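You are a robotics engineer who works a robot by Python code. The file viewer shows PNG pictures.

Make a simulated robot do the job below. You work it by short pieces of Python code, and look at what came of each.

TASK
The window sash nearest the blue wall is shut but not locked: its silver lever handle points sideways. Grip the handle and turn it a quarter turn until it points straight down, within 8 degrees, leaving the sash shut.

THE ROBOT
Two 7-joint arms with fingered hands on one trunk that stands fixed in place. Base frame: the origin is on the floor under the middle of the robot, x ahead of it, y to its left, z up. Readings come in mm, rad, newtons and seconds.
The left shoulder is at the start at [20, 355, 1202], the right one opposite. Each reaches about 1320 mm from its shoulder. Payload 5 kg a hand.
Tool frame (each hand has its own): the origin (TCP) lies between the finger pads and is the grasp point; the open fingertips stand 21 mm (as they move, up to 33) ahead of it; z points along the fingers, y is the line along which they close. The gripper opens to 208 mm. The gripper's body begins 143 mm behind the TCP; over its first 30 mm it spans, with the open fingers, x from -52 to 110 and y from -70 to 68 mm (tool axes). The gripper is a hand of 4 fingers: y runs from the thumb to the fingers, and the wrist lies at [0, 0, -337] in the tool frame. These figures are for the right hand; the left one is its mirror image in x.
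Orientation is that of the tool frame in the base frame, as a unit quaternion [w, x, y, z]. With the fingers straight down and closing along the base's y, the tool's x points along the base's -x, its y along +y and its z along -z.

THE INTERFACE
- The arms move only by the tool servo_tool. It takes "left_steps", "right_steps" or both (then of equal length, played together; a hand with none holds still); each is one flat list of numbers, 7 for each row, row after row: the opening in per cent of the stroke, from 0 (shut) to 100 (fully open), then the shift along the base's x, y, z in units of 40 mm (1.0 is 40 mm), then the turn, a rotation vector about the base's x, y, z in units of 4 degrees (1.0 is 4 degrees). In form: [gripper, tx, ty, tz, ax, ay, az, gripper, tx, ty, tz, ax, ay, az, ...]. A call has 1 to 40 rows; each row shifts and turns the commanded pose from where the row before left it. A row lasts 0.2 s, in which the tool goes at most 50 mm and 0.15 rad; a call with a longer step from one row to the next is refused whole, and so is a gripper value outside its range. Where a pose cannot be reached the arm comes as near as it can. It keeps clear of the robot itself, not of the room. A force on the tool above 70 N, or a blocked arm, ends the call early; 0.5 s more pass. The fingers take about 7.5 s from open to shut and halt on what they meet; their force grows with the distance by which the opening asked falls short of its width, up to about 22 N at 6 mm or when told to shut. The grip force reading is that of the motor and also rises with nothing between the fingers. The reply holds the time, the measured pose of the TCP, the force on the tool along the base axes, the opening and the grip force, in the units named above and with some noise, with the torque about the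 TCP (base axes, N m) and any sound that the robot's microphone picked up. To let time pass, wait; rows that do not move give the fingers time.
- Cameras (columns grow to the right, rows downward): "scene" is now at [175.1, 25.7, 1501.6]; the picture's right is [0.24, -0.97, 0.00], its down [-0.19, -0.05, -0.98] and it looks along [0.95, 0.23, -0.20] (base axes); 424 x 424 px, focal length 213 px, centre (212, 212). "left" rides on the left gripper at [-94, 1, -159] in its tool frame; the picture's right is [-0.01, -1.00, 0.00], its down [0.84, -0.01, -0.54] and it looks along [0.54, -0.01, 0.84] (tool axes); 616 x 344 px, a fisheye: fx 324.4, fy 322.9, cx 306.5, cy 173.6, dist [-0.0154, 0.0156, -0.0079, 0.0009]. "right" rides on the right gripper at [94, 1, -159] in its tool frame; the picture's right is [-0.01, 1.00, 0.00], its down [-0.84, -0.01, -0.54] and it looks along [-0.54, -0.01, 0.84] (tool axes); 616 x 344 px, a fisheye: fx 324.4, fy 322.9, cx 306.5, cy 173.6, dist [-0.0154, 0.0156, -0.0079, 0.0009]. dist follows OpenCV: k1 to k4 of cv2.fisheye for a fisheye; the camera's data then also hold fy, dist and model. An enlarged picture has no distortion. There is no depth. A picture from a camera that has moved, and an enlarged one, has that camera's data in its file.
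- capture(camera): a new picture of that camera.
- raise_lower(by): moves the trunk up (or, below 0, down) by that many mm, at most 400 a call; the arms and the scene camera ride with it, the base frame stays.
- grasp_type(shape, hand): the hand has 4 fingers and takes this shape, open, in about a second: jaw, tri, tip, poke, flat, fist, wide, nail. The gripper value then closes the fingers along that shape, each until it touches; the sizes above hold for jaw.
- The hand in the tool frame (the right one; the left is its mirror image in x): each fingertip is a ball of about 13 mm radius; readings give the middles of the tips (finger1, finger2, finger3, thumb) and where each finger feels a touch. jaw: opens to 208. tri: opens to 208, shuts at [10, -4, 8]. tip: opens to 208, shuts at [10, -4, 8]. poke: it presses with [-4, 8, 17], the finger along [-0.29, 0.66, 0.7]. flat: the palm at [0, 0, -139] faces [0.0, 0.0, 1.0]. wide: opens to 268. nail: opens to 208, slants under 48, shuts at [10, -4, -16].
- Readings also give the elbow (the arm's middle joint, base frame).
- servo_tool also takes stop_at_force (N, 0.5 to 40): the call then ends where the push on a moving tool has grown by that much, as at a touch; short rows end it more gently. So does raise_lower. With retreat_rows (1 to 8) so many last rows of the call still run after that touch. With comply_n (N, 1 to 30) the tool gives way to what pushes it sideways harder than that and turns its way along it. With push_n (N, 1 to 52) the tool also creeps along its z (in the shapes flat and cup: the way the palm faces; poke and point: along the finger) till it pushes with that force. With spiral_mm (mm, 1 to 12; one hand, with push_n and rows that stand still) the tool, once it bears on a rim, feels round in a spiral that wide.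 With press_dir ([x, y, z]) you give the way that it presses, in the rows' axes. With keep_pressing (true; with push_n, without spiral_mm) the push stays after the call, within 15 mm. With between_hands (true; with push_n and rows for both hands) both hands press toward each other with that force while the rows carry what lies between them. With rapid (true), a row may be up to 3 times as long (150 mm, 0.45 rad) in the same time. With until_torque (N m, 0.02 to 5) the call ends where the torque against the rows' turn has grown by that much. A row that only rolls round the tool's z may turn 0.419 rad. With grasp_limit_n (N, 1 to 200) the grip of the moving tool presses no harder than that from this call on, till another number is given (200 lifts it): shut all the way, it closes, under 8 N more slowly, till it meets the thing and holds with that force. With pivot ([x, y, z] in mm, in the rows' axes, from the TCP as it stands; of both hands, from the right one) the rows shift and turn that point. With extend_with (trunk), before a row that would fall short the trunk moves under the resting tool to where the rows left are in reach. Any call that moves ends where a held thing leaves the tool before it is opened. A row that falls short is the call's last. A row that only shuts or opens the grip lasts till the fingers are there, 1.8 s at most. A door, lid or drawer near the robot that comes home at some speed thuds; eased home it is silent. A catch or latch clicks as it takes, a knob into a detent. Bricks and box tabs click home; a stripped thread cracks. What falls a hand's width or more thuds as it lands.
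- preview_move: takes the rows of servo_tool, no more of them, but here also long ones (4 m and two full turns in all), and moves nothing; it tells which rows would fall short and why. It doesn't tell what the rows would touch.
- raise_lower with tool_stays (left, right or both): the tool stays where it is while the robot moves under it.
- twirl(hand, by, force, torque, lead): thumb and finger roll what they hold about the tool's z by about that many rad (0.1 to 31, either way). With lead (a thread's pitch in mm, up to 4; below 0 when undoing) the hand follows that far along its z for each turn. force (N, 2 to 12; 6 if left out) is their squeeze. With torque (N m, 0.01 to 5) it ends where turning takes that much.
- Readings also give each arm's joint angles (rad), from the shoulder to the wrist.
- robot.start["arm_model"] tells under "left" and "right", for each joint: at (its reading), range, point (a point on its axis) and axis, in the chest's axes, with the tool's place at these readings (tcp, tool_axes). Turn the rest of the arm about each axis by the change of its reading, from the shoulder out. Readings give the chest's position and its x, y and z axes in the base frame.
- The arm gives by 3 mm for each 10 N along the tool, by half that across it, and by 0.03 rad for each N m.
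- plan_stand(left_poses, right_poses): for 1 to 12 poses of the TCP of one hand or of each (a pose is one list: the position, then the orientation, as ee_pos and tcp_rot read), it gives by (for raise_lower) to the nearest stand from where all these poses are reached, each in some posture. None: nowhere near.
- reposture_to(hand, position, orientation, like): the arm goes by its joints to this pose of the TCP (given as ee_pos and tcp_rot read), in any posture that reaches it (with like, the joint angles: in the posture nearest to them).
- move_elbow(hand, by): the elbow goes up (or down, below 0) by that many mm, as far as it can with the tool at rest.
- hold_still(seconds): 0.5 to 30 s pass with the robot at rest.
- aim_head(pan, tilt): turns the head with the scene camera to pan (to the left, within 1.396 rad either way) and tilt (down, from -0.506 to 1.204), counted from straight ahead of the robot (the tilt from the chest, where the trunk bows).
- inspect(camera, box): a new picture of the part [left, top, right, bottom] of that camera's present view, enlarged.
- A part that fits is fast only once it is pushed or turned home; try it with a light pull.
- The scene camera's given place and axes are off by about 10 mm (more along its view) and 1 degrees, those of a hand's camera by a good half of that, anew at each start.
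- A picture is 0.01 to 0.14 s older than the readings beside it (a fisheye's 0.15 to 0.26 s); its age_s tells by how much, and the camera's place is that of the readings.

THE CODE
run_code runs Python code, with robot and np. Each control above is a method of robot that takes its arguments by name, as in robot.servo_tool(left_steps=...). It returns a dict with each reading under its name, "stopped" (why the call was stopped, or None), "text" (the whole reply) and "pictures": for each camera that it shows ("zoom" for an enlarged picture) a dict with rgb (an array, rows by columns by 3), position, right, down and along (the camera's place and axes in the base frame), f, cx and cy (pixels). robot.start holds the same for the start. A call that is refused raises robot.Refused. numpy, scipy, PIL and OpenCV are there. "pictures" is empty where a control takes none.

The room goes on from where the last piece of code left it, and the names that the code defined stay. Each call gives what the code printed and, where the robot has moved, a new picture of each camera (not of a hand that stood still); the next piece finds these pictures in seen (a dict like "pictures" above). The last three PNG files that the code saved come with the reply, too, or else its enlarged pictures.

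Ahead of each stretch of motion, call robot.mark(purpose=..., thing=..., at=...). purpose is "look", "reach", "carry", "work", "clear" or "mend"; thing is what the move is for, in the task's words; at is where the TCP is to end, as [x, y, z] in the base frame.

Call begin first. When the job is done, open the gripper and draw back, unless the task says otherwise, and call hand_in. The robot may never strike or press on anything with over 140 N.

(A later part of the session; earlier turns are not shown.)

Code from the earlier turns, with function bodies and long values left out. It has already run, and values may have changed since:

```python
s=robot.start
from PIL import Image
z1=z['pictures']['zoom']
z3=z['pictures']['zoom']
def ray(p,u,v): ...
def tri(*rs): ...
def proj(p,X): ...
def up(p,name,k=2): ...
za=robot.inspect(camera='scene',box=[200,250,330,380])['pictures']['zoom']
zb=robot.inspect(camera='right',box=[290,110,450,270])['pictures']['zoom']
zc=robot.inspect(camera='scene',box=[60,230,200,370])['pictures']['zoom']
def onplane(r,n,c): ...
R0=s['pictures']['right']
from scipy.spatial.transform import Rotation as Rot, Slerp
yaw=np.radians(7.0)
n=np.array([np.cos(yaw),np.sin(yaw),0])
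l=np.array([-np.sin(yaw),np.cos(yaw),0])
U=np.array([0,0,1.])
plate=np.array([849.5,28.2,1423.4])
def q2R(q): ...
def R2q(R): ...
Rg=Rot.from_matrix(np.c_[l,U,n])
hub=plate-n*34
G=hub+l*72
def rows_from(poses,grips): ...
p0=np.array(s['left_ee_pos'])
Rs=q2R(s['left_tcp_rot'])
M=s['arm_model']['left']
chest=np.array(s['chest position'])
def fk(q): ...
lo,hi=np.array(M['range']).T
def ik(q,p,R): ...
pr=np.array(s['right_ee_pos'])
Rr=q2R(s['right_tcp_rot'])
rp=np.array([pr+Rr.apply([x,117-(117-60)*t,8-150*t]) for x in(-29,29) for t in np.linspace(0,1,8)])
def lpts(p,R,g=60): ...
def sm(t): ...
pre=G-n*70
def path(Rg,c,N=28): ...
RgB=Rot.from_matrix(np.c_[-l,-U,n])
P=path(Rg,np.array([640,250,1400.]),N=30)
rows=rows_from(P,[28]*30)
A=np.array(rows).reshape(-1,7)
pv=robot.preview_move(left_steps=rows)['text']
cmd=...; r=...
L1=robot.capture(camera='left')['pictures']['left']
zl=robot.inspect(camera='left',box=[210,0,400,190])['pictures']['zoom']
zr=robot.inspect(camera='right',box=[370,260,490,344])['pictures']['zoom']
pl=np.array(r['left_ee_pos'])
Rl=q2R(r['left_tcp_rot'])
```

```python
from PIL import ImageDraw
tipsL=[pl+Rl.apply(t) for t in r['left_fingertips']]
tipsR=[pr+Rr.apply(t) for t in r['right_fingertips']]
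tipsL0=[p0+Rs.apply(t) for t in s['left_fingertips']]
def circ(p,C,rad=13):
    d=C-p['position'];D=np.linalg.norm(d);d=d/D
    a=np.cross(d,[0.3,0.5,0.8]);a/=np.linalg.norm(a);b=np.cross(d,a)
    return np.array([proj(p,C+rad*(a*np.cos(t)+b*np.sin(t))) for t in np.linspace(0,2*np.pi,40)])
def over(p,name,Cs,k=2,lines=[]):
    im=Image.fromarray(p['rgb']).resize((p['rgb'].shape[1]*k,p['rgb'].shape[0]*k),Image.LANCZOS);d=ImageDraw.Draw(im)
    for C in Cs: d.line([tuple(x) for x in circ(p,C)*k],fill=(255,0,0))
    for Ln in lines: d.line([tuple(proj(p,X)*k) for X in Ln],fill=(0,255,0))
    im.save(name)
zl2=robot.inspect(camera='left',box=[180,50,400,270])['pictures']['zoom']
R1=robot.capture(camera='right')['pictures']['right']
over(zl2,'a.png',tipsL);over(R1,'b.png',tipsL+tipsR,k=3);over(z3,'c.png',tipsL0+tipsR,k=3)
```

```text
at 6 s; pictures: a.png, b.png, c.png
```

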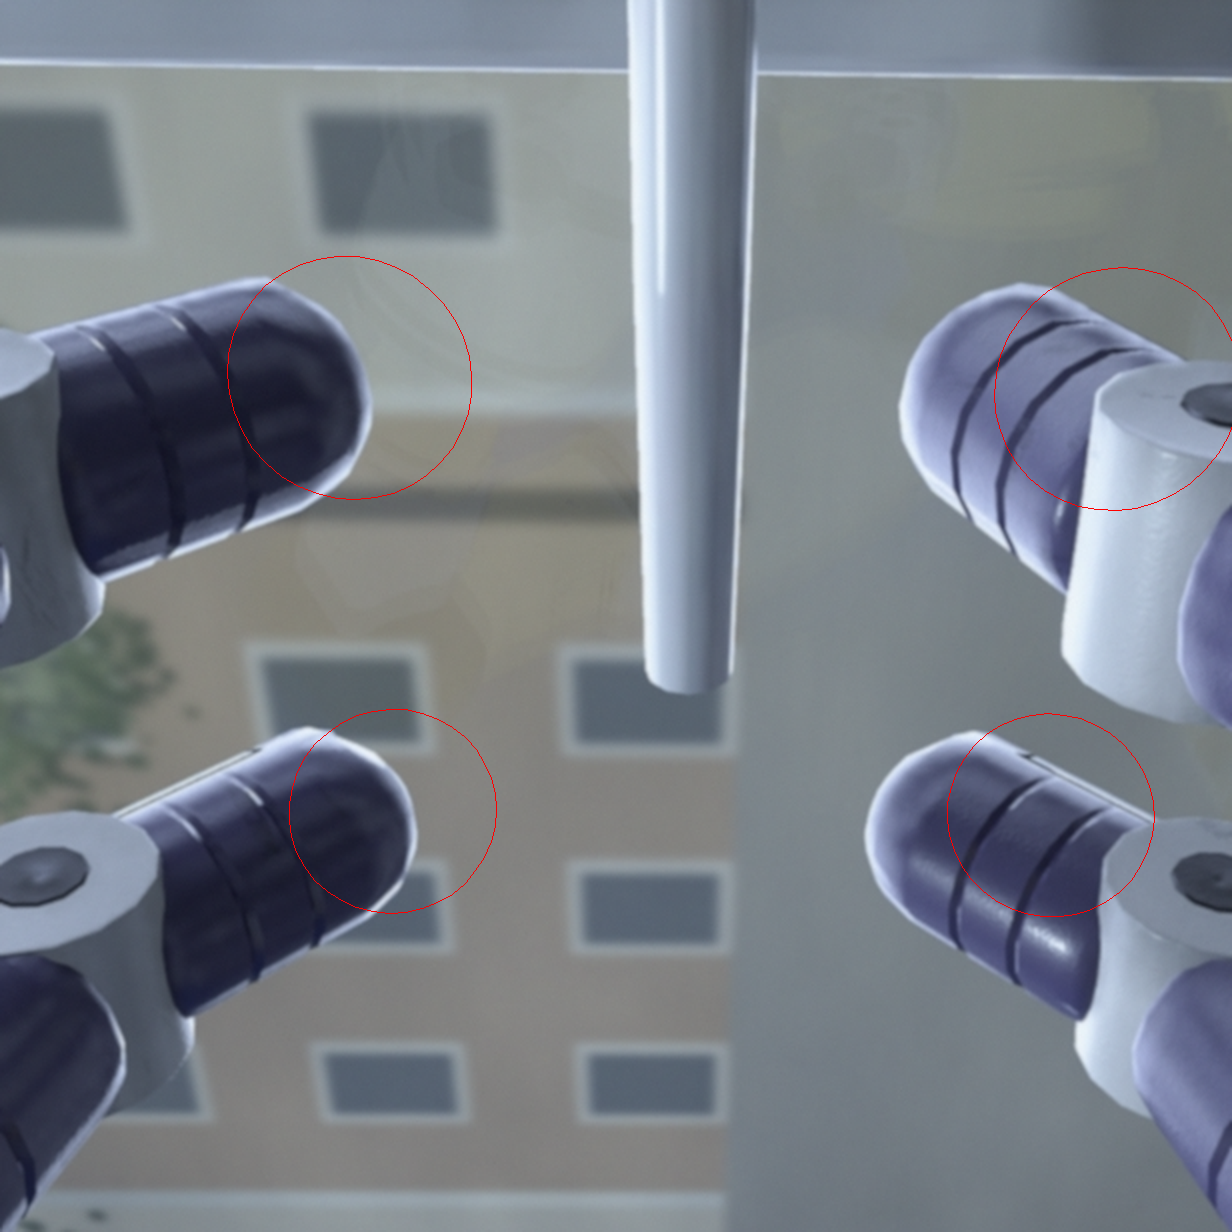

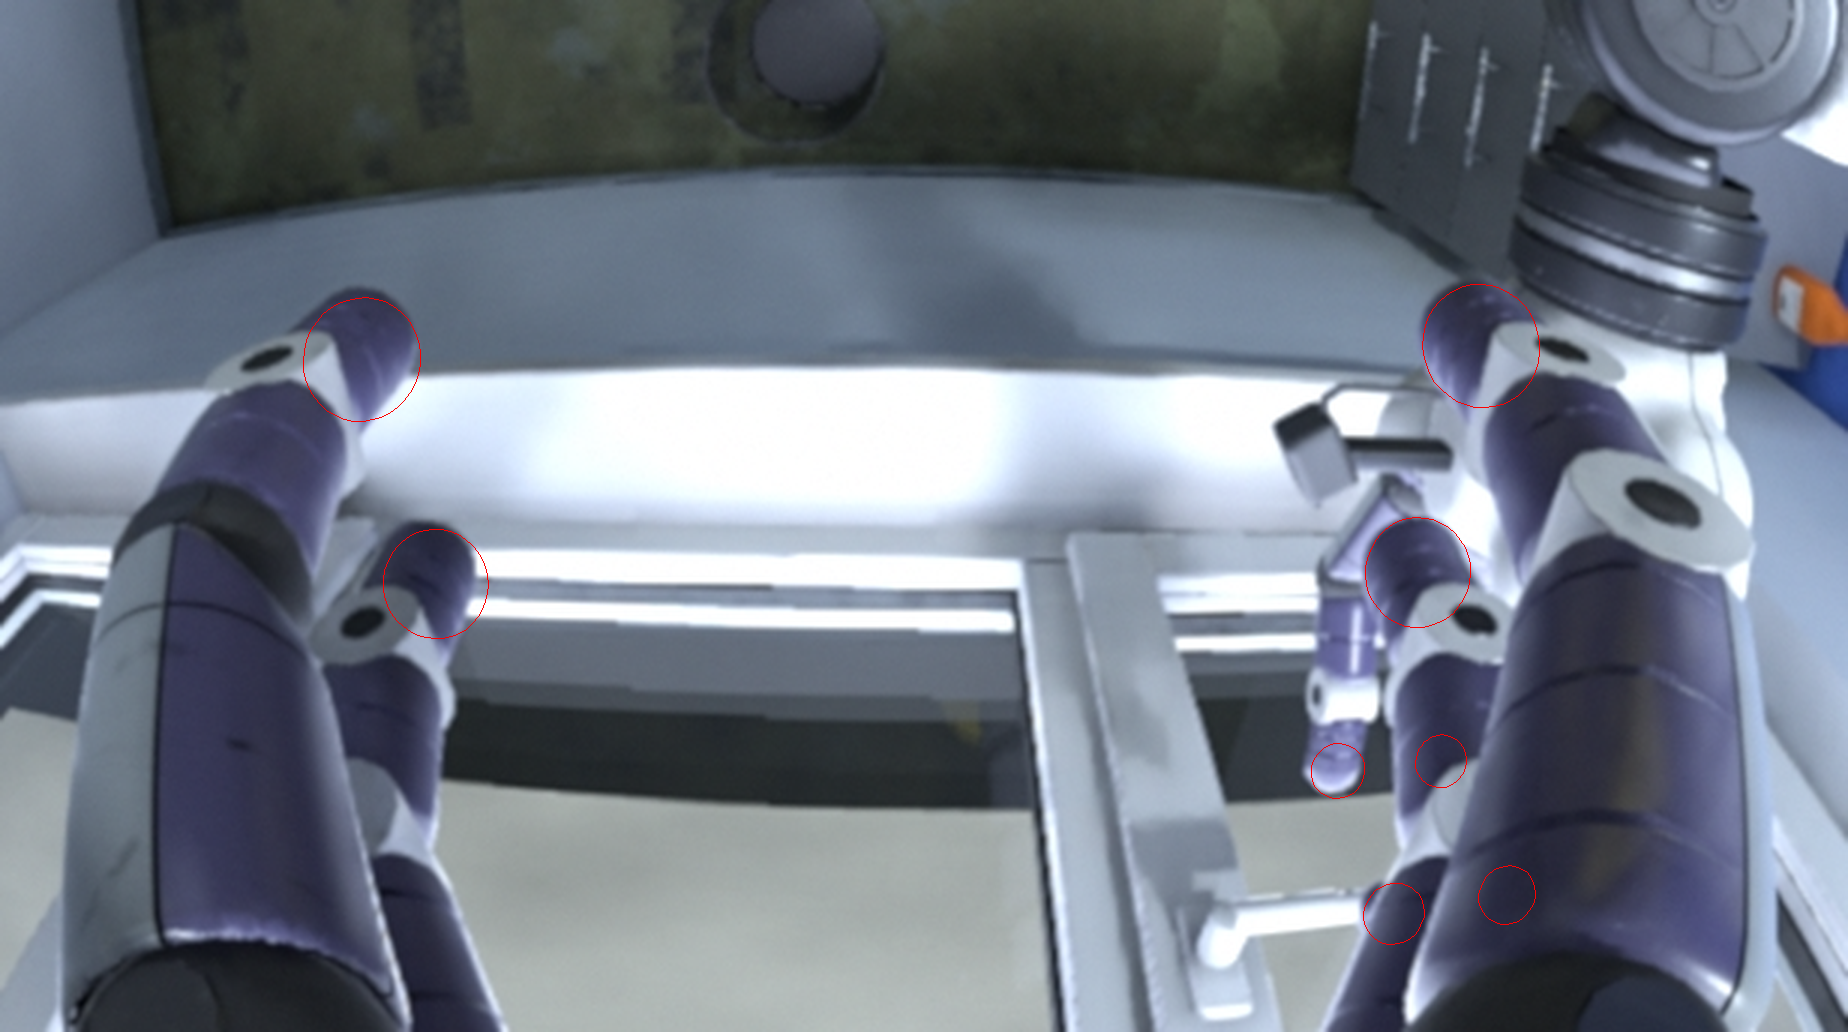

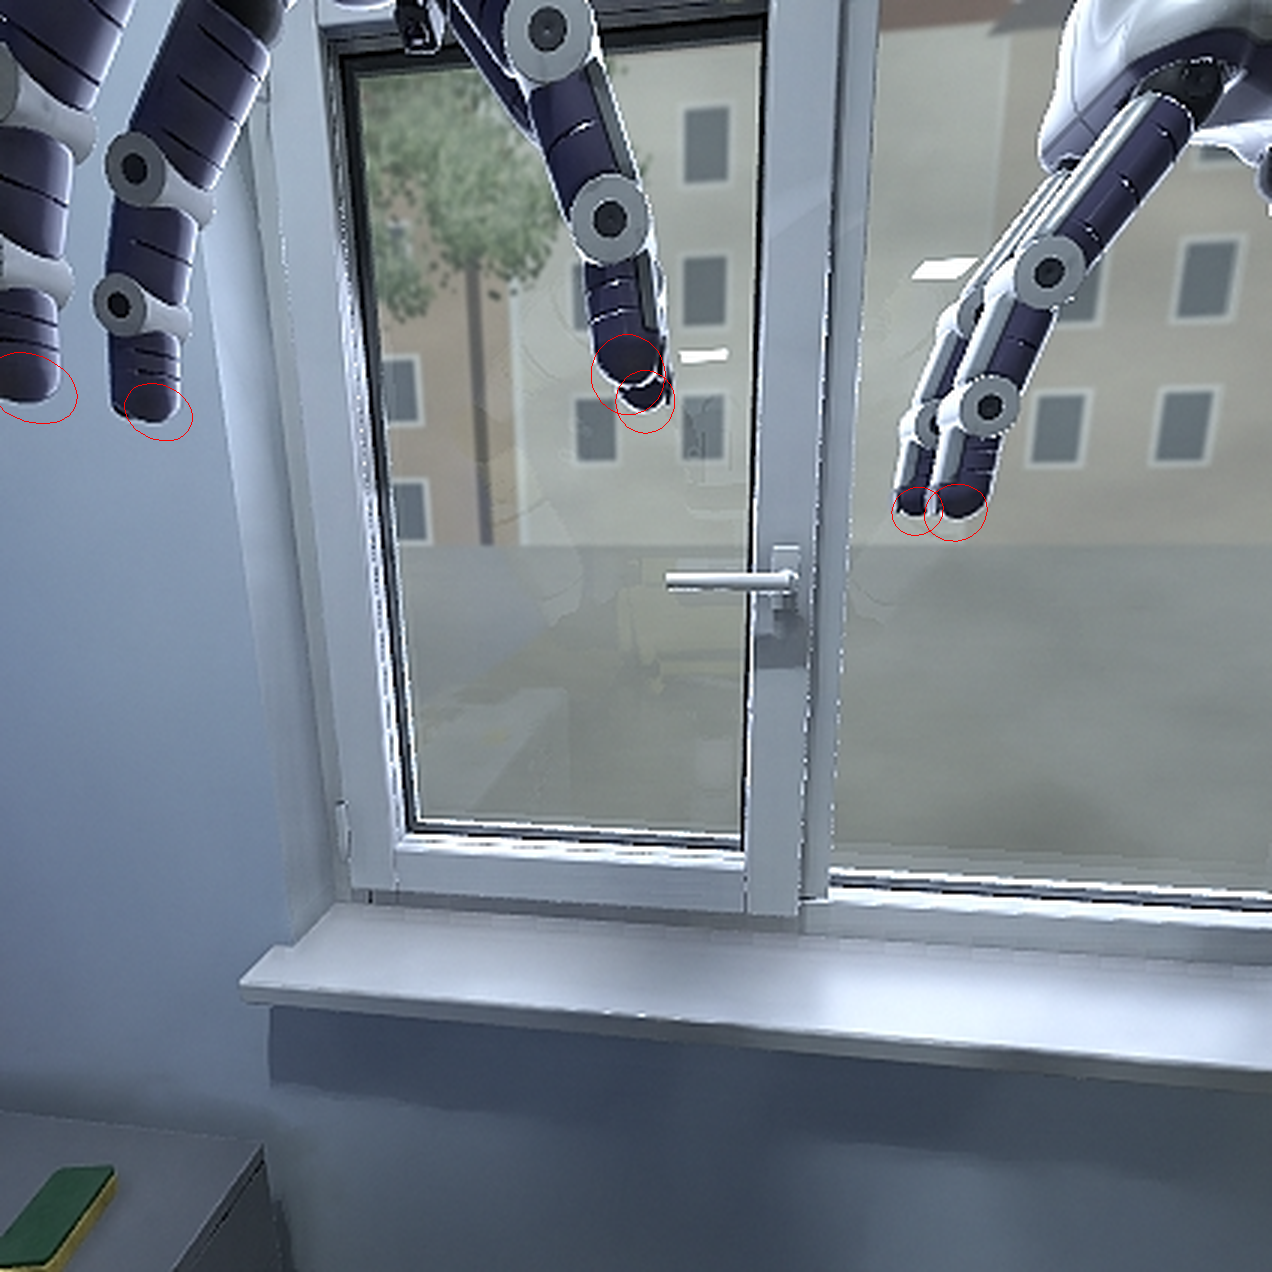

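```python
from scipy.optimize import least_squares
def corr(p,c):
    B=np.c_[p['right'],p['down'],p['along']];B2=B@Rot.from_rotvec(c[3:]).as_matrix()
    q=dict(p);q['position']=p['position']+B@c[:3];q['right'],q['down'],q['along']=B2.T;return q
def geom(x):
    H=x[18:21];y=x[21];n=np.array([np.cos(y),np.sin(y),0]);l=np.array([-np.sin(y),np.cos(y),0]);return H,n,l
extra=[]
def res(x):
    cS,cR,cL=x[0:6],x[6:12],x[12:18];H,n,l=geom(x);d,w,h,Ln,t,sw,zb_=x[22:29];rl=8.7
    C={'S':cS,'R':cR,'L':cL};o=[]
    def pt(p,c,X,uv,k,sig): o.extend((proj(corr(p,C[c]),X)*k-np.array(uv))/sig)
    def ln(p,c,X,dr,uv,k,sig):
        O,D=ray(corr(p,C[c]),uv[0]/k,uv[1]/k);m=np.cross(X-O,dr);m/=np.linalg.norm(m);o.append(m@D*p['f']*k/sig)
    def par(p,c,dr,a,b,k,sig,p2=None):
        _,A=ray(corr(p,C[c]),a[0]/k,a[1]/k);_,B=ray(corr(p2 or p,C[c]),b[0]/k,b[1]/k);m=np.cross(A,B);m/=np.linalg.norm(m);o.append(m@dr/sig)
    for X,uv in zip(tipsL,[(251,399),(312,830),(969,834),(1022,407)]):pt(zl2,'L',X,uv,2,4)
    for X,uv in zip(tipsR,[(1480,343),(1417,570),(425,576),(356,351)]):pt(R1,'R',X,uv,3,4)
    pt(zr,'R',tipsL[3],(625,135),2,6);pt(zr,'R',tipsL[0],(843,595),2,10)
    for X in tipsL0+tipsR[:2]:
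        pp=proj(z3,X)*3;cand=np.array([(159,412,146,394),(28,388,14,369),(627,374,627,346),(645,401,645,379),(955,512,960,492),(917,511,920,494)])
        pt(z3,'S',X,cand[np.linalg.norm(cand[:,:2]-pp,axis=1).argmin(),2:],3,3)
    Pc=H+n*d
    for (a,b),uL,uS,uR in [((-1,1),(337,87),(327.5,114),(287,858)),((1,1),(350,320),(277,114),(454,858)),((-1,-1),(870,97),(323,233.5),(200,506)),((1,-1),(853,328),(274.5,232.5),None)]:
        X=Pc+l*a*w+U*b*h;pt(zl,'L',X,uL,2,3);pt(z1,'S',X,uS,1,1)
        if uR:pt(zr,'R',X,uR,2,5)
    pt(zl,'L',H-n*rl,(602,250),2,3);pt(z1,'S',H-n*rl,(309.5,181.5),1,1);pt(zr,'R',H-n*rl,(370,540),2,10)
    pt(zl,'L',H+l*Ln-n*rl,(597,1128),2,4);pt(z1,'S',H+l*Ln-n*rl*.5,(91.5,180),1,1)
    ln(zr,'R',H,l,(450,567),2,2);ln(zr,'R',H,l,(700,571),2,2)
    # stile edges
    F=Pc+n*t
    for uv in[(0,428),(1230,441)]:ln(zl,'L',F+l*sw,U,uv,2,3)
    for uv in[(238,0),(624,1160)]:ln(zr,'R',F+l*sw,U,uv,2,4)
    for uv in[(249,10),(238,414)]:ln(z1,'S',F+l*sw,U,uv,1,1.5)
    pt(za,'S',F-l*sw+U*zb_,(431,362),2,3);pt(zb,'R',F-l*sw+U*zb_,(238,256),1,2)
    pt(za,'S',F+l*sw+U*zb_,(316,357),2,3);pt(zb,'R',F+l*sw+U*zb_,(324,257),1,2)
    par(za,'S',l,(430,361),(349,401),2,0.003,zc);par(za,'S',l,(840,691),(125,629),2,0.003,zc)
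    par(zb,'R',l,(0,48),(615,56),1,0.004);par(R0,'R',l,(54,78),(450,63),1,0.005)
    for c,sp,sa in[(cS,10,0.017),(cR,6,0.01),(cL,6,0.01)]:o.extend(c[:3]/sp);o.extend(c[3:]/sa)
    return np.array(o)
x0=np.r_[np.zeros(18),hub,yaw,34,14,33,120,8,29,-385]
sol=least_squares(res,x0,x_scale='jac',loss='soft_l1');x=sol.x
sd=np.sqrt(np.diag(np.linalg.inv(sol.jac.T@sol.jac)))
print(x[:18].reshape(3,6));print('H',x[18:21],sd[18:21],'yaw',np.degrees(x[21]),np.degrees(sd[21]),x[22:],sd[22:]);print(res(x).round(1))
H,n,l=geom(x)
```

```text
[[-2.206  8.016  6.481  0.002  0.006  0.011]
 [ 2.381 -2.421  0.134 -0.02  -0.003 -0.009]
 [ 9.234 -0.3    0.099  0.009  0.006  0.006]]
H [ 828.105   27.99  1417.821] [1.707 0.829 0.592] yaw 6.590440046367987 0.22873089455467177 [  32.426   14.043   34.739  120.318   14.393   31.431 -401.476] [1.317 0.188 0.277 0.852 2.323 0.507 2.598]
[ 0.9  0.2 -0.2  0.3 -0.2 -0.8 -1.1  0.  -0.3  0.5 -1.2  0.1  1.3 -1.
 -0.  -0.4 -0.3 -0.2 -0.1 -0.9 -0.3  0.7 -0.3 -0.3  0.1 -0.1 -0.4  0.1
  0.2 -0.6  0.1 -0.5 -0.3 -0.2 -0.2  0.4  1.8  0.7  0.2  0.3  1.2  0.6
  0.7  1.   0.2 -0.7 -0.5 -1.1  0.5 -1.6  0.  -0.1 -0.1 -0.5  0.3  0.1
 -0.8  0.7 -0.3 -0.1  0.   1.2  0.8  0.4 -0.6 -0.  -0.3  0.3 -0.5 -0.3
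 -0.1 -0.3  0.2 -0.2 -1.9 -0.7 -0.5 -1.1  0.2 -0.7  0.7 -0.3 -0.9  0.5
 -0.2  0.8  0.6  0.1  0.3  0.7  0.4 -0.4  0.  -2.  -0.3 -0.9  1.5 -0.
  0.   0.9  0.6  0.6]
at 6 s; pictures: none, as the robot has not moved
```

```python
Rg=Rot.from_matrix(np.c_[l,U,n]);G=H+l*72-n*4
def seg(a,b,N):
    sl=Slerp([0,1],Rot.concatenate([a[1],b[1]]))
    return [(a[0]+(b[0]-a[0])*sm(t),sl(sm(t))) for t in np.linspace(0,1,N+1)]
print(cmd[0],pl,G)
cur=((cmd[0]+pl)/2,cmd[1])
P=seg(cur,(G,Rg),8)
robot.mark(purpose='reach',thing='silver lever handle',at=[float(v) for v in G])
r=robot.servo_tool(left_steps=rows_from(P,[27,25,23,21,20,19,18,17]));cmd=P[-1]
def show(r): print('\n'.join(t for t in r['text'].split('\n') if not t.startswith(('right','chest','head','trunk'))))
show(r)
L2=robot.capture(camera='left')['pictures']['left']
zr2=robot.inspect(camera='right',box=[370,260,490,344])['pictures']['zoom']
def tips(r): return [np.array(r['left_ee_pos'])+q2R(r['left_tcp_rot']).apply(t) for t in r['left_fingertips']]
lv=[[H+l*a+U*b for a in np.linspace(0,120,10)] for b in(-8.7,8.7)]
over(corr(L2,x[12:18]),'a.png',tips(r),lines=lv);over(corr(zr2,x[6:12]),'b.png',tips(r),lines=[[H,H+l*120]])
```

```text
[ 737.501   86.989 1423.4  ] [ 739.1   88.6 1423.8] [ 815.868   99.055 1417.821]
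time_s: 8.5
left_ee_pos: [814.0, 98.9, 1417.9]
left_tcp_rot: [0.469, 0.47, 0.53, 0.528]
left_ft_force: [-0.3, -0.1, -0.2]
left_torque: [0.01, -0.05, 0.01]
left_finger_gap: 34.4
left_grip_force: 0.1
left_shape: jaw
left_fingertips: [[-29.0, 30.5, 7.3], [28.4, 29.7, 7.9], [28.8, -30.5, 8.6], [-28.8, -30.1, 8.2]]
left_joint angles: [2.531, 0.279, -2.126, 2.012, -2.396, 1.396, -1.11]
left_elbow: [326.1, 465.6, 1599.4]
left joints allow a turn about the tool's z of: [2.269, -4.712]
at 8 s; pictures: scene, left, a.png, b.png
```

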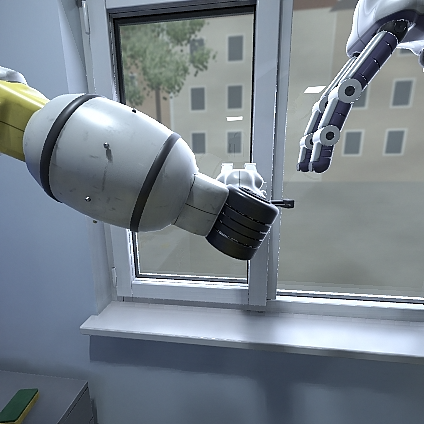

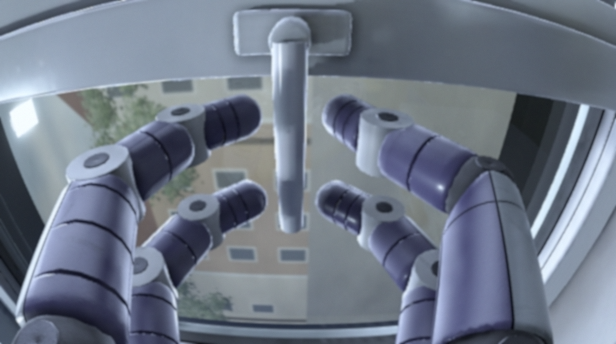

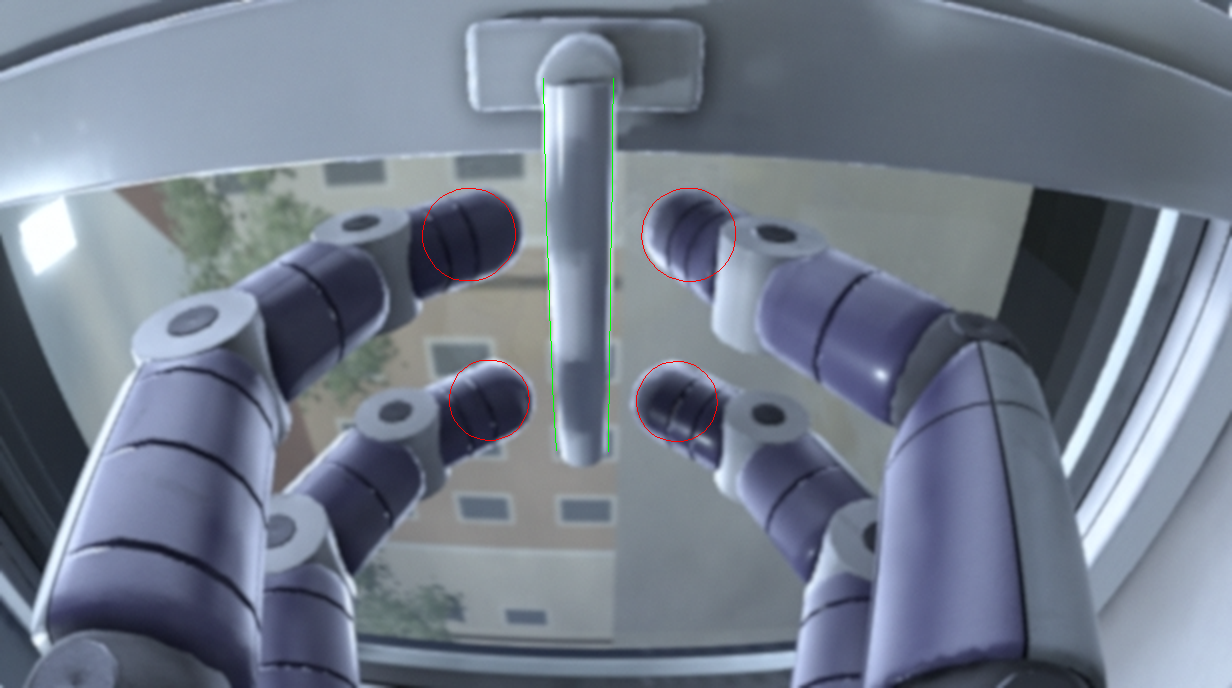

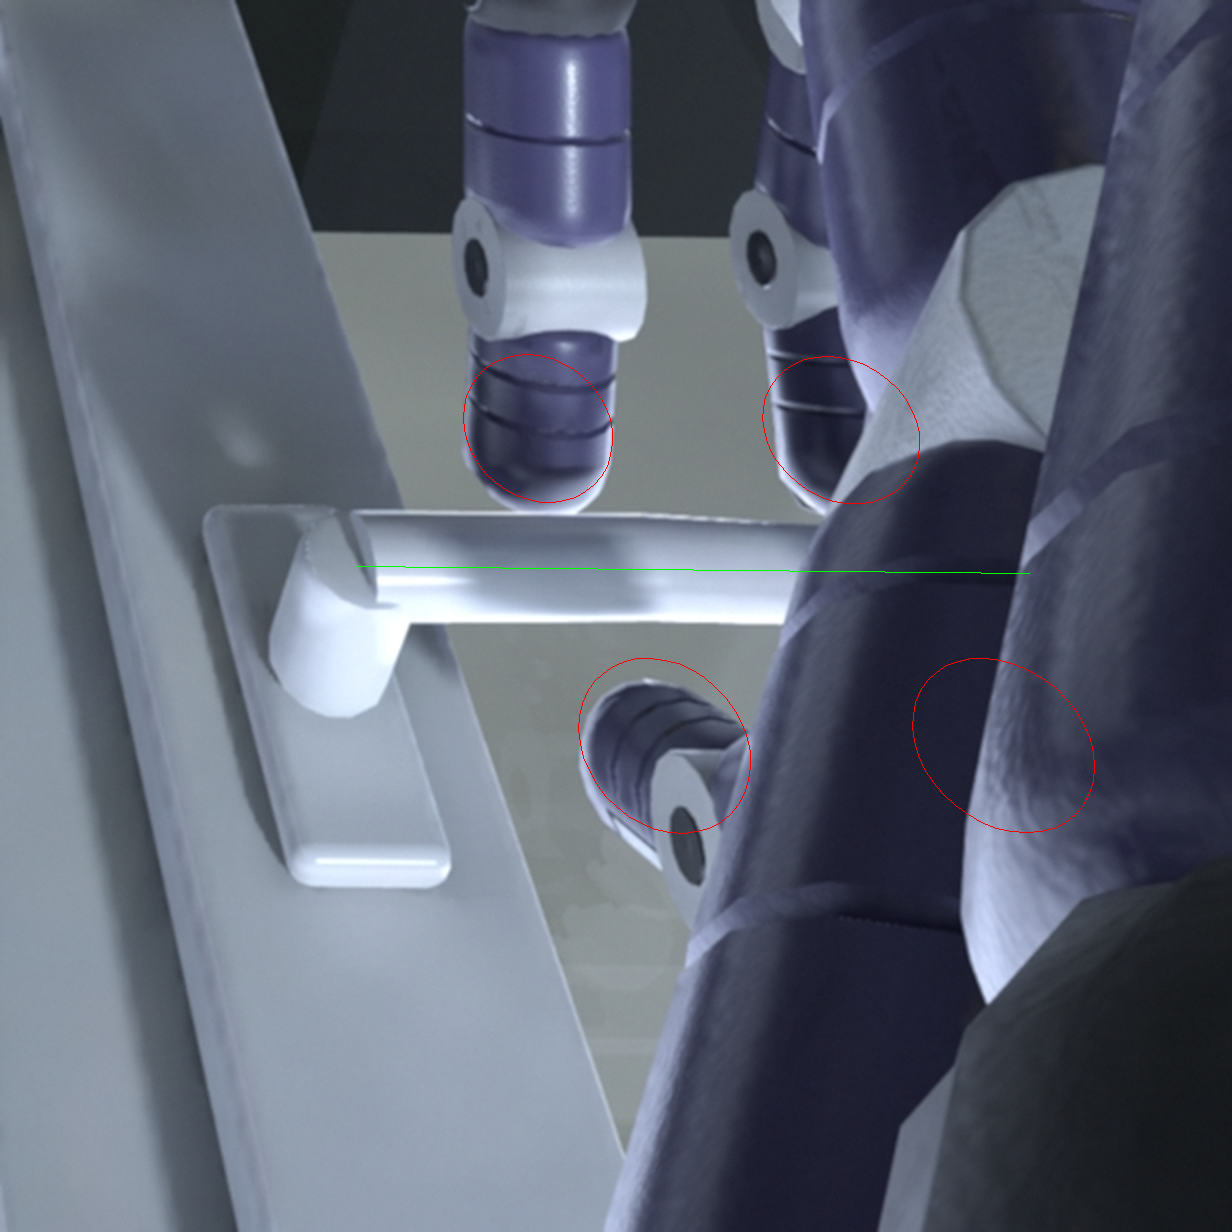

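```python
r=robot.servo_tool(left_steps=[0,0,0,0,0,0,0]*3);show(r)
```

```text
time_s: 10.6
left_ee_pos: [814.8, 99.8, 1418.2]
left_tcp_rot: [0.471, 0.469, 0.529, 0.527]
left_ft_force: [0.4, 3.1, 0.1]
left_mean force: [0.4, 0.85, 0.04]
left_torque: [-0.02, 0.04, 0.0]
left_finger_gap: 0.1
left_grip_force: 7.1
left_shape: jaw
left_fingertips: [[-29.5, 11.3, 8.0], [28.6, 12.2, 9.5], [28.7, -11.8, 8.3], [-28.5, -9.9, 8.8]]
left_touch: [-, -, -, [-35.1, -8.5, 0.7]]
left_joint angles: [2.531, 0.281, -2.126, 2.012, -2.398, 1.395, -1.108]
left_elbow: [322.9, 466.7, 1600.5]
left joints allow a turn about the tool's z of: [2.269, -4.712]
at 11 s; pictures: scene, left
```

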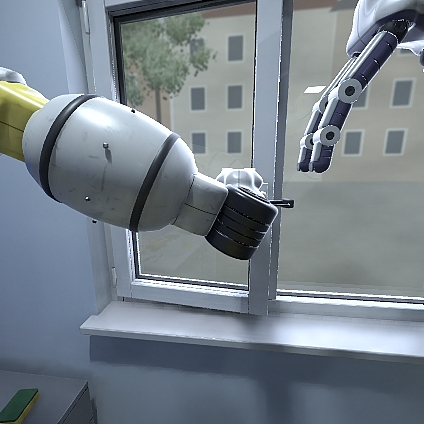

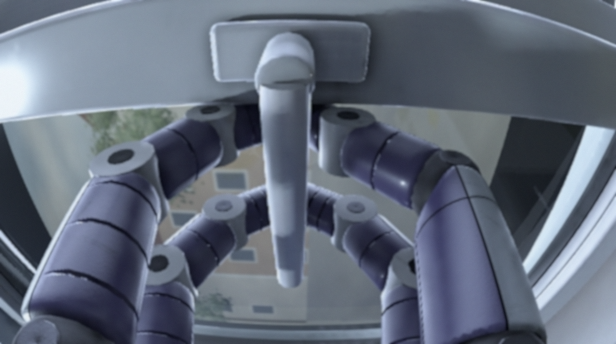

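```python
L3=robot.capture(camera='left')['pictures']['left']
zl3=robot.inspect(camera='left',box=[140,0,440,300])['pictures']['zoom']
zr3=robot.inspect(camera='right',box=[350,224,490,344])['pictures']['zoom']
za3=robot.inspect(camera='scene',box=[200,250,330,380])['pictures']['zoom']
over(corr(zl3,x[12:18]),'a.png',tips(r),lines=lv);over(corr(zr3,x[6:12]),'b.png',tips(r),lines=[[H,H+l*120]]);up(za3,'c.png')
```

```text
at 11 s; pictures: a.png, b.png, c.png
```

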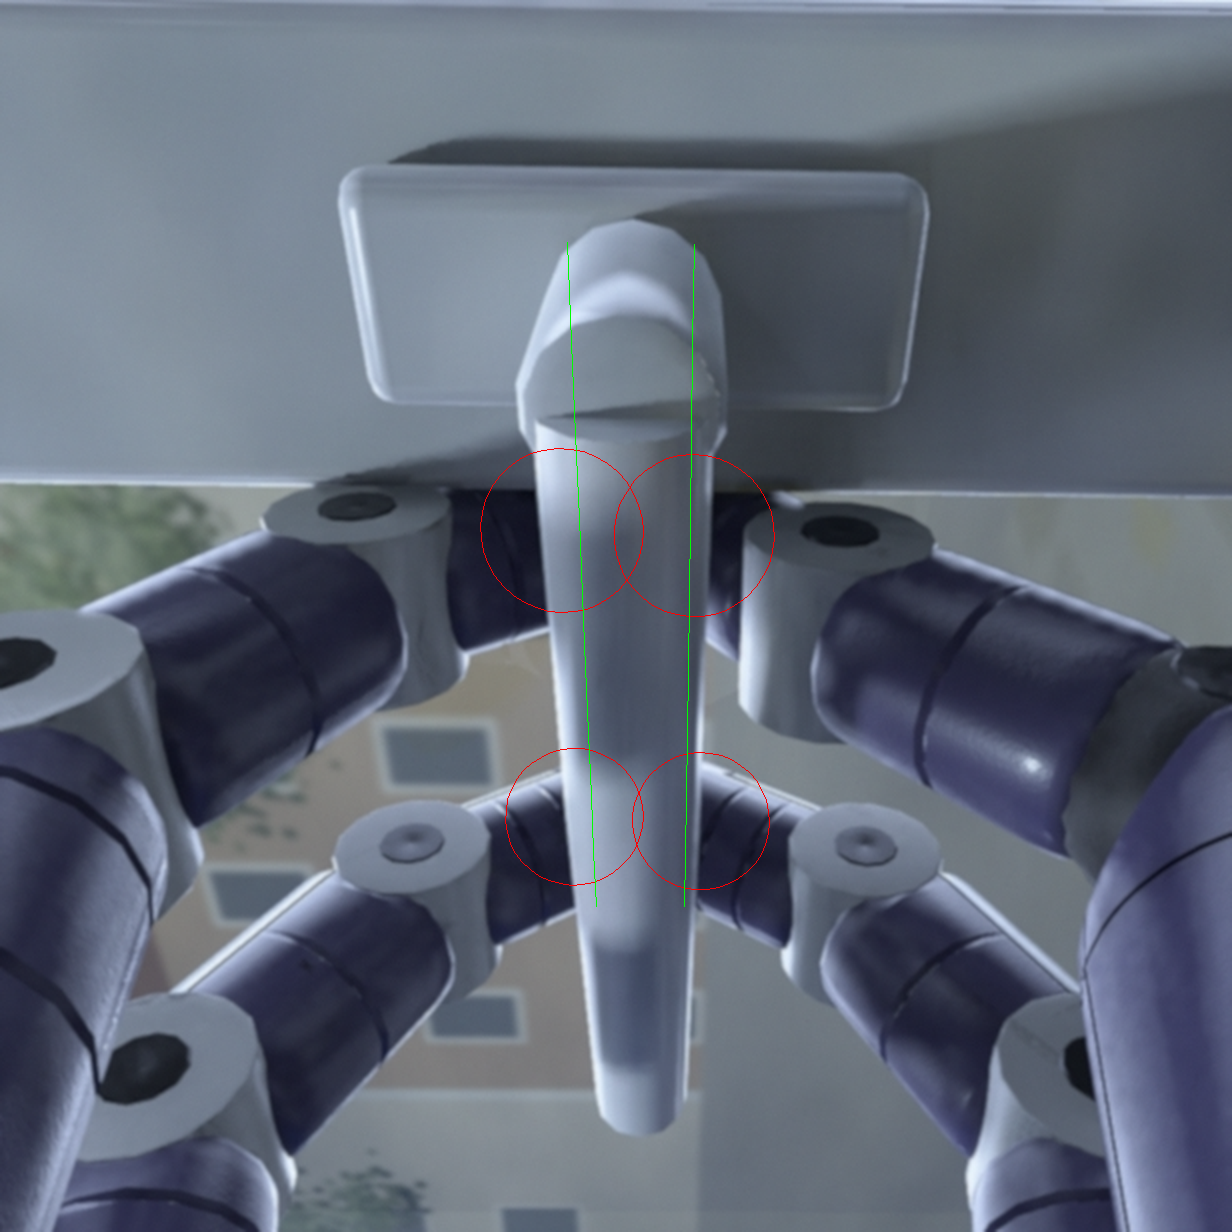

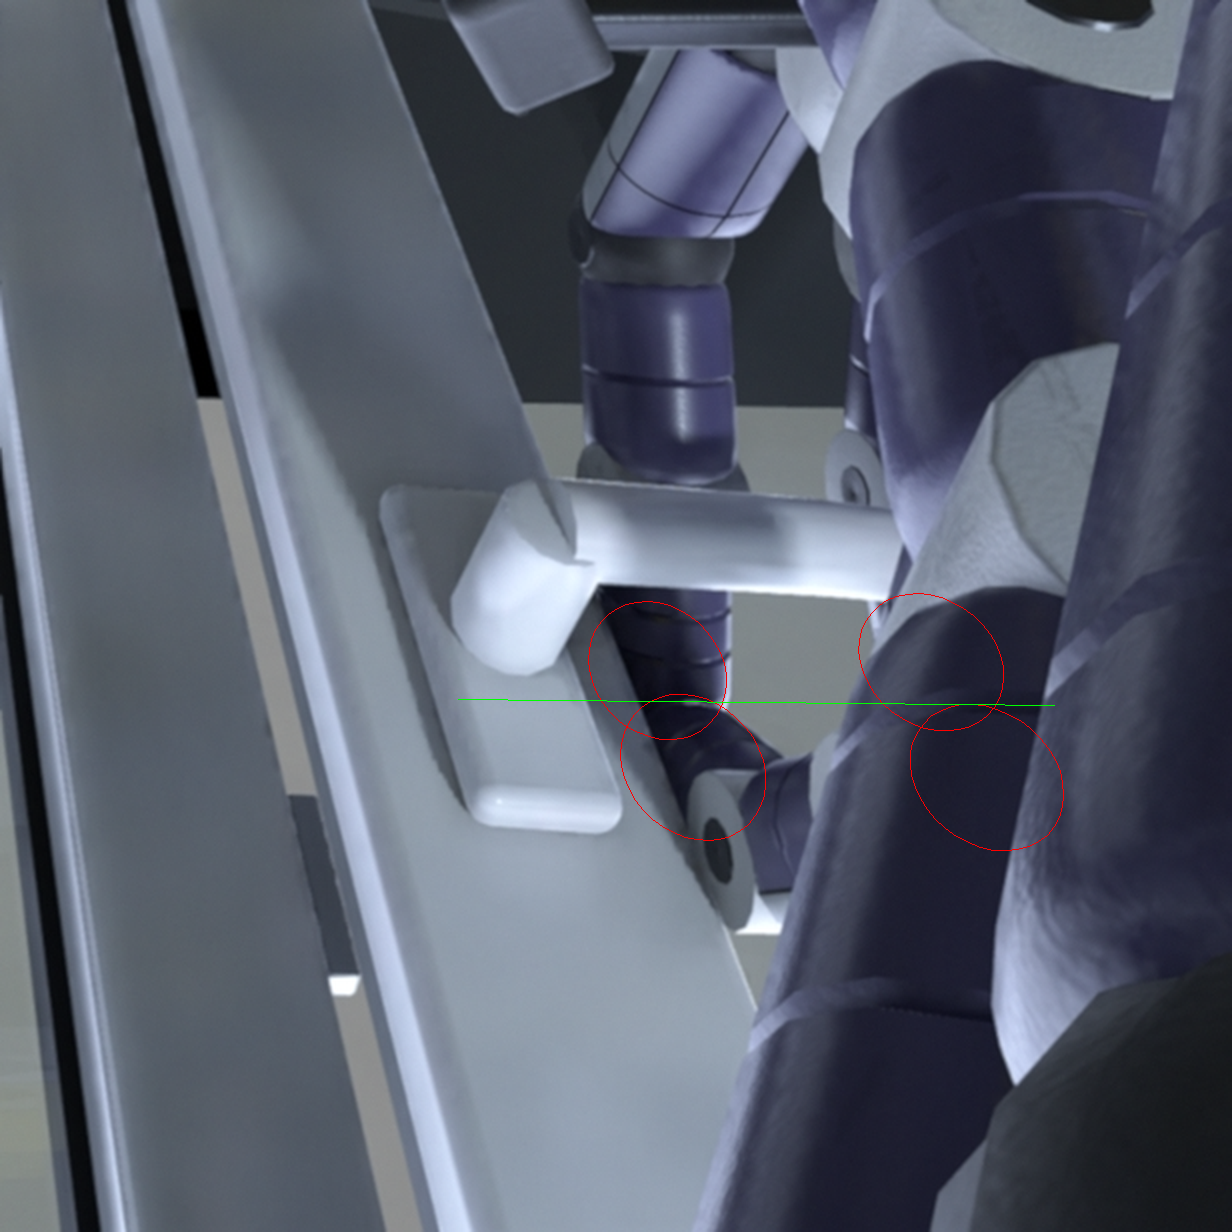

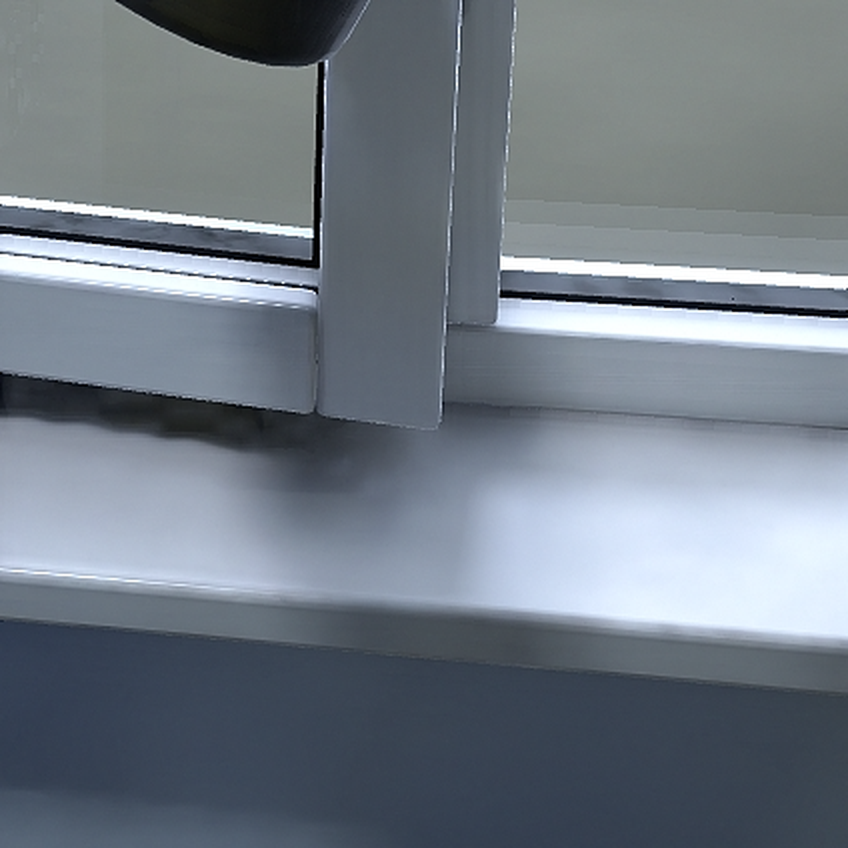

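```python
r3=r;tips3=tips(r3)
pG=np.array([814.6,99.3,1418.0]);tips2=[pG+Rg.apply(t) for t in [[-29,30.2,8.2],[29,30.2,8.2],[29,-30.2,8.2],[-29,-30.2,8.2]]]
def sash(x,th):
    H,n,l=geom(x);hinge=H+l*525+n*45;Q=Rot.from_rotvec([0,0,-th])
    return hinge+Q.apply(H-hinge),Q.apply(n),Q.apply(l)
def res2(y):
    x=y[:29];o=list(res(x));o[17]*=0.3;o[19]*=0.3
    cS,cR,cL=x[0:6],x[6:12],x[12:18];C={'S':cS,'R':cR,'L':cL};d,w,h,Ln,t,sw,zb_=x[22:29];rl=8.7
    def pt(p,c,X,uv,k,sig): o.extend((proj(corr(p,C[c]),X)*k-np.array(uv))/sig)
    def ln(p,c,X,dr,uv,k,sig):
        O,D=ray(corr(p,C[c]),uv[0]/k,uv[1]/k);m=np.cross(X-O,dr);m/=np.linalg.norm(m);o.append(m@D*p['f']*k/sig)
    H,n,l=geom(x)
    a=circ(corr(zr2,cR),tips2[3])[:,1].max()*2;b=circ(corr(zr2,cR),tips2[0])[:,1].min()*2
    o.append(((a+b)/2-(516+680)/2)/3)
    pt(L2,'L',H-n*rl,(579,85),2,1.5);pt(L2,'L',H+l*Ln-n*rl,(583,467),2,2)
    for (a,b),uL in [((-1,1),(467,20)),((1,1),(470,111)),((-1,-1),(706,22)),((1,-1),(701,112))]:pt(L2,'L',H+n*d+l*a*w+U*b*h,uL,2,2)
    H,n,l=sash(x,y[29])
    pt(zl3,'L',H-n*rl,(622,442),2,5);pt(zl3,'L',H+l*Ln-n*rl,(640,1135),2,5)
    for (a,b),uL in [((-1,1),(335,164)),((1,1),(375,402)),((-1,-1),(933,174)),((1,-1),(900,412))]:pt(zl3,'L',H+n*d+l*a*w+U*b*h,uL,2,4)
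    ln(zr3,'R',H,l,(650,535),2,2);ln(zr3,'R',H,l,(850,551),2,2)
    F=H+n*(d+t);pt(za3,'S',F-l*sw+U*zb_,(440,430),2,3);pt(za3,'S',F+l*sw+U*zb_,(316,415),2,3)
    return np.array(o)
sol=least_squares(res2,np.r_[x,0.09],x_scale='jac',loss='soft_l1');y=sol.x
print(y[:18].reshape(3,6));print(y[18:21],np.degrees(y[21]),y[22:29],np.degrees(y[29]));print(res2(y).round(1))
H3,n3,l3=sash(y[:29],y[29]);print(H3,'in tool',Rg.inv().apply(H3-pG),'shut in tool',Rg.inv().apply(y[18:21]-pG))
```

```text
[[-2.66   7.517  5.963 -0.001  0.007  0.012]
 [ 2.868 -1.467  0.263 -0.015 -0.005 -0.009]
 [ 7.467  0.43  -1.119  0.012  0.015  0.01 ]]
[ 826.176   27.194 1416.912] 6.546013500501592 [  34.611   14.167   34.922  119.047   12.233   31.165 -401.47 ] 5.802816022800456
[ 1.4  0.3 -0.1  0.1 -0.9 -1.6 -1.8 -0.2 -0.5  0.2 -1.2  0.1  1.1 -1.
 -0.1 -0.5  0.2  0.3  0.4 -0.  -0.3  0.6 -0.3 -0.4  0.2  0.  -0.4  0.1
  0.  -0.6 -0.1 -0.6 -0.3 -0.5 -0.2  0.1  1.4  2.   0.1  0.4  0.8  0.2
  0.7  2.3  0.1 -0.7 -0.6 -1.   0.  -0.8 -0.1  0.1 -0.5 -0.5  1.5  0.6
 -0.6  1.1 -0.2 -0.4  0.3  0.3  2.8  0.8  0.4  0.9 -0.3  0.5 -0.6 -0.2
 -0.5 -0.5 -0.1 -0.1 -1.6 -0.3 -0.4 -0.9  0.2 -0.4  0.6 -0.4 -0.8  0.6
 -0.3  0.8  0.6 -0.   0.4  0.7  0.5 -0.2  0.  -1.5 -0.5 -0.9  1.2  0.1
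 -0.2  1.2  1.5  1.  -2.   1.9 -1.1  0.6  0.7  0.4 -0.1  0.7 -0.7 -0.5
 -0.9 -0.4 -1.   0.2 -0.5 -0.3  2.4 -1.   0.8 -1.   0.9 -0.4  1.1 -0.2
  0.1 -1.9 -1.5  0.2  0.4 -0.2 -0.2]
[ 772.845   28.361 1416.912] in tool [-65.678  -1.088 -49.621] shut in tool [-72.959  -1.088   3.223]
at 11 s; pictures: none, as the robot has not moved
```

```python
x=y[:29].copy();th=y[29];H,n,l=geom(x);dz=np.array([0,0,0.4])
def gpose(th,back=9.0,al=73):
    Hh,nn,ll=sash(x,th);return Hh+dz+ll*al-nn*back,Rot.from_matrix(np.c_[ll,U,nn])
tg=gpose(th);print(tg[0])
cur=(pG,Rg);side=(pG+l*3,Rg)
P=seg(cur,side,3)+seg(side,tg,8)[1:]
robot.mark(purpose='mend',thing='silver lever handle',at=[float(v) for v in tg[0]])
r=robot.servo_tool(left_steps=rows_from(P,[14]*20));cmd=P[-1];show(r)
def look(th,r,ang=0):
    global zlN,zrN
    zlN=robot.inspect(camera='left',box=[140,0,440,300])['pictures']['zoom']
    zrN=robot.inspect(camera='right',box=[350,224,490,344])['pictures']['zoom']
    Hh,nn,ll=sash(x,th);Q=Rot.from_rotvec(-nn*np.radians(ang));a_=Q.apply(ll);b_=Q.apply(U)
    over(corr(zlN,x[12:18]),'a.png',tips(r),lines=[[Hh+b_*b,Hh+a_*120+b_*b] for b in(-8.7,8.7)]);over(corr(zrN,x[6:12]),'b.png',tips(r),lines=[[Hh,Hh+a_*120]])
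look(th,r)
```

```text
[ 762.899  101.238 1417.312]
time_s: 13.9
left_ee_pos: [763.3, 99.7, 1418.0]
left_tcp_rot: [0.497, 0.495, 0.504, 0.504]
left_ft_force: [0.2, 1.1, -0.8]
left_torque: [-0.03, -0.02, 0.03]
left_finger_gap: 29.4
left_grip_force: 0.0
left_shape: jaw
left_fingertips: [[-29.0, 27.5, 7.2], [29.2, 27.6, 7.7], [29.6, -26.8, 7.7], [-28.8, -27.1, 8.7]]
left_joint angles: [2.583, 0.365, -2.108, 2.161, -2.435, 1.365, -1.089]
left_elbow: [295.1, 505.1, 1603.6]
left joints allow a turn about the tool's z of: [2.269, -4.887]
at 14 s; pictures: scene, left, a.png, b.png
```

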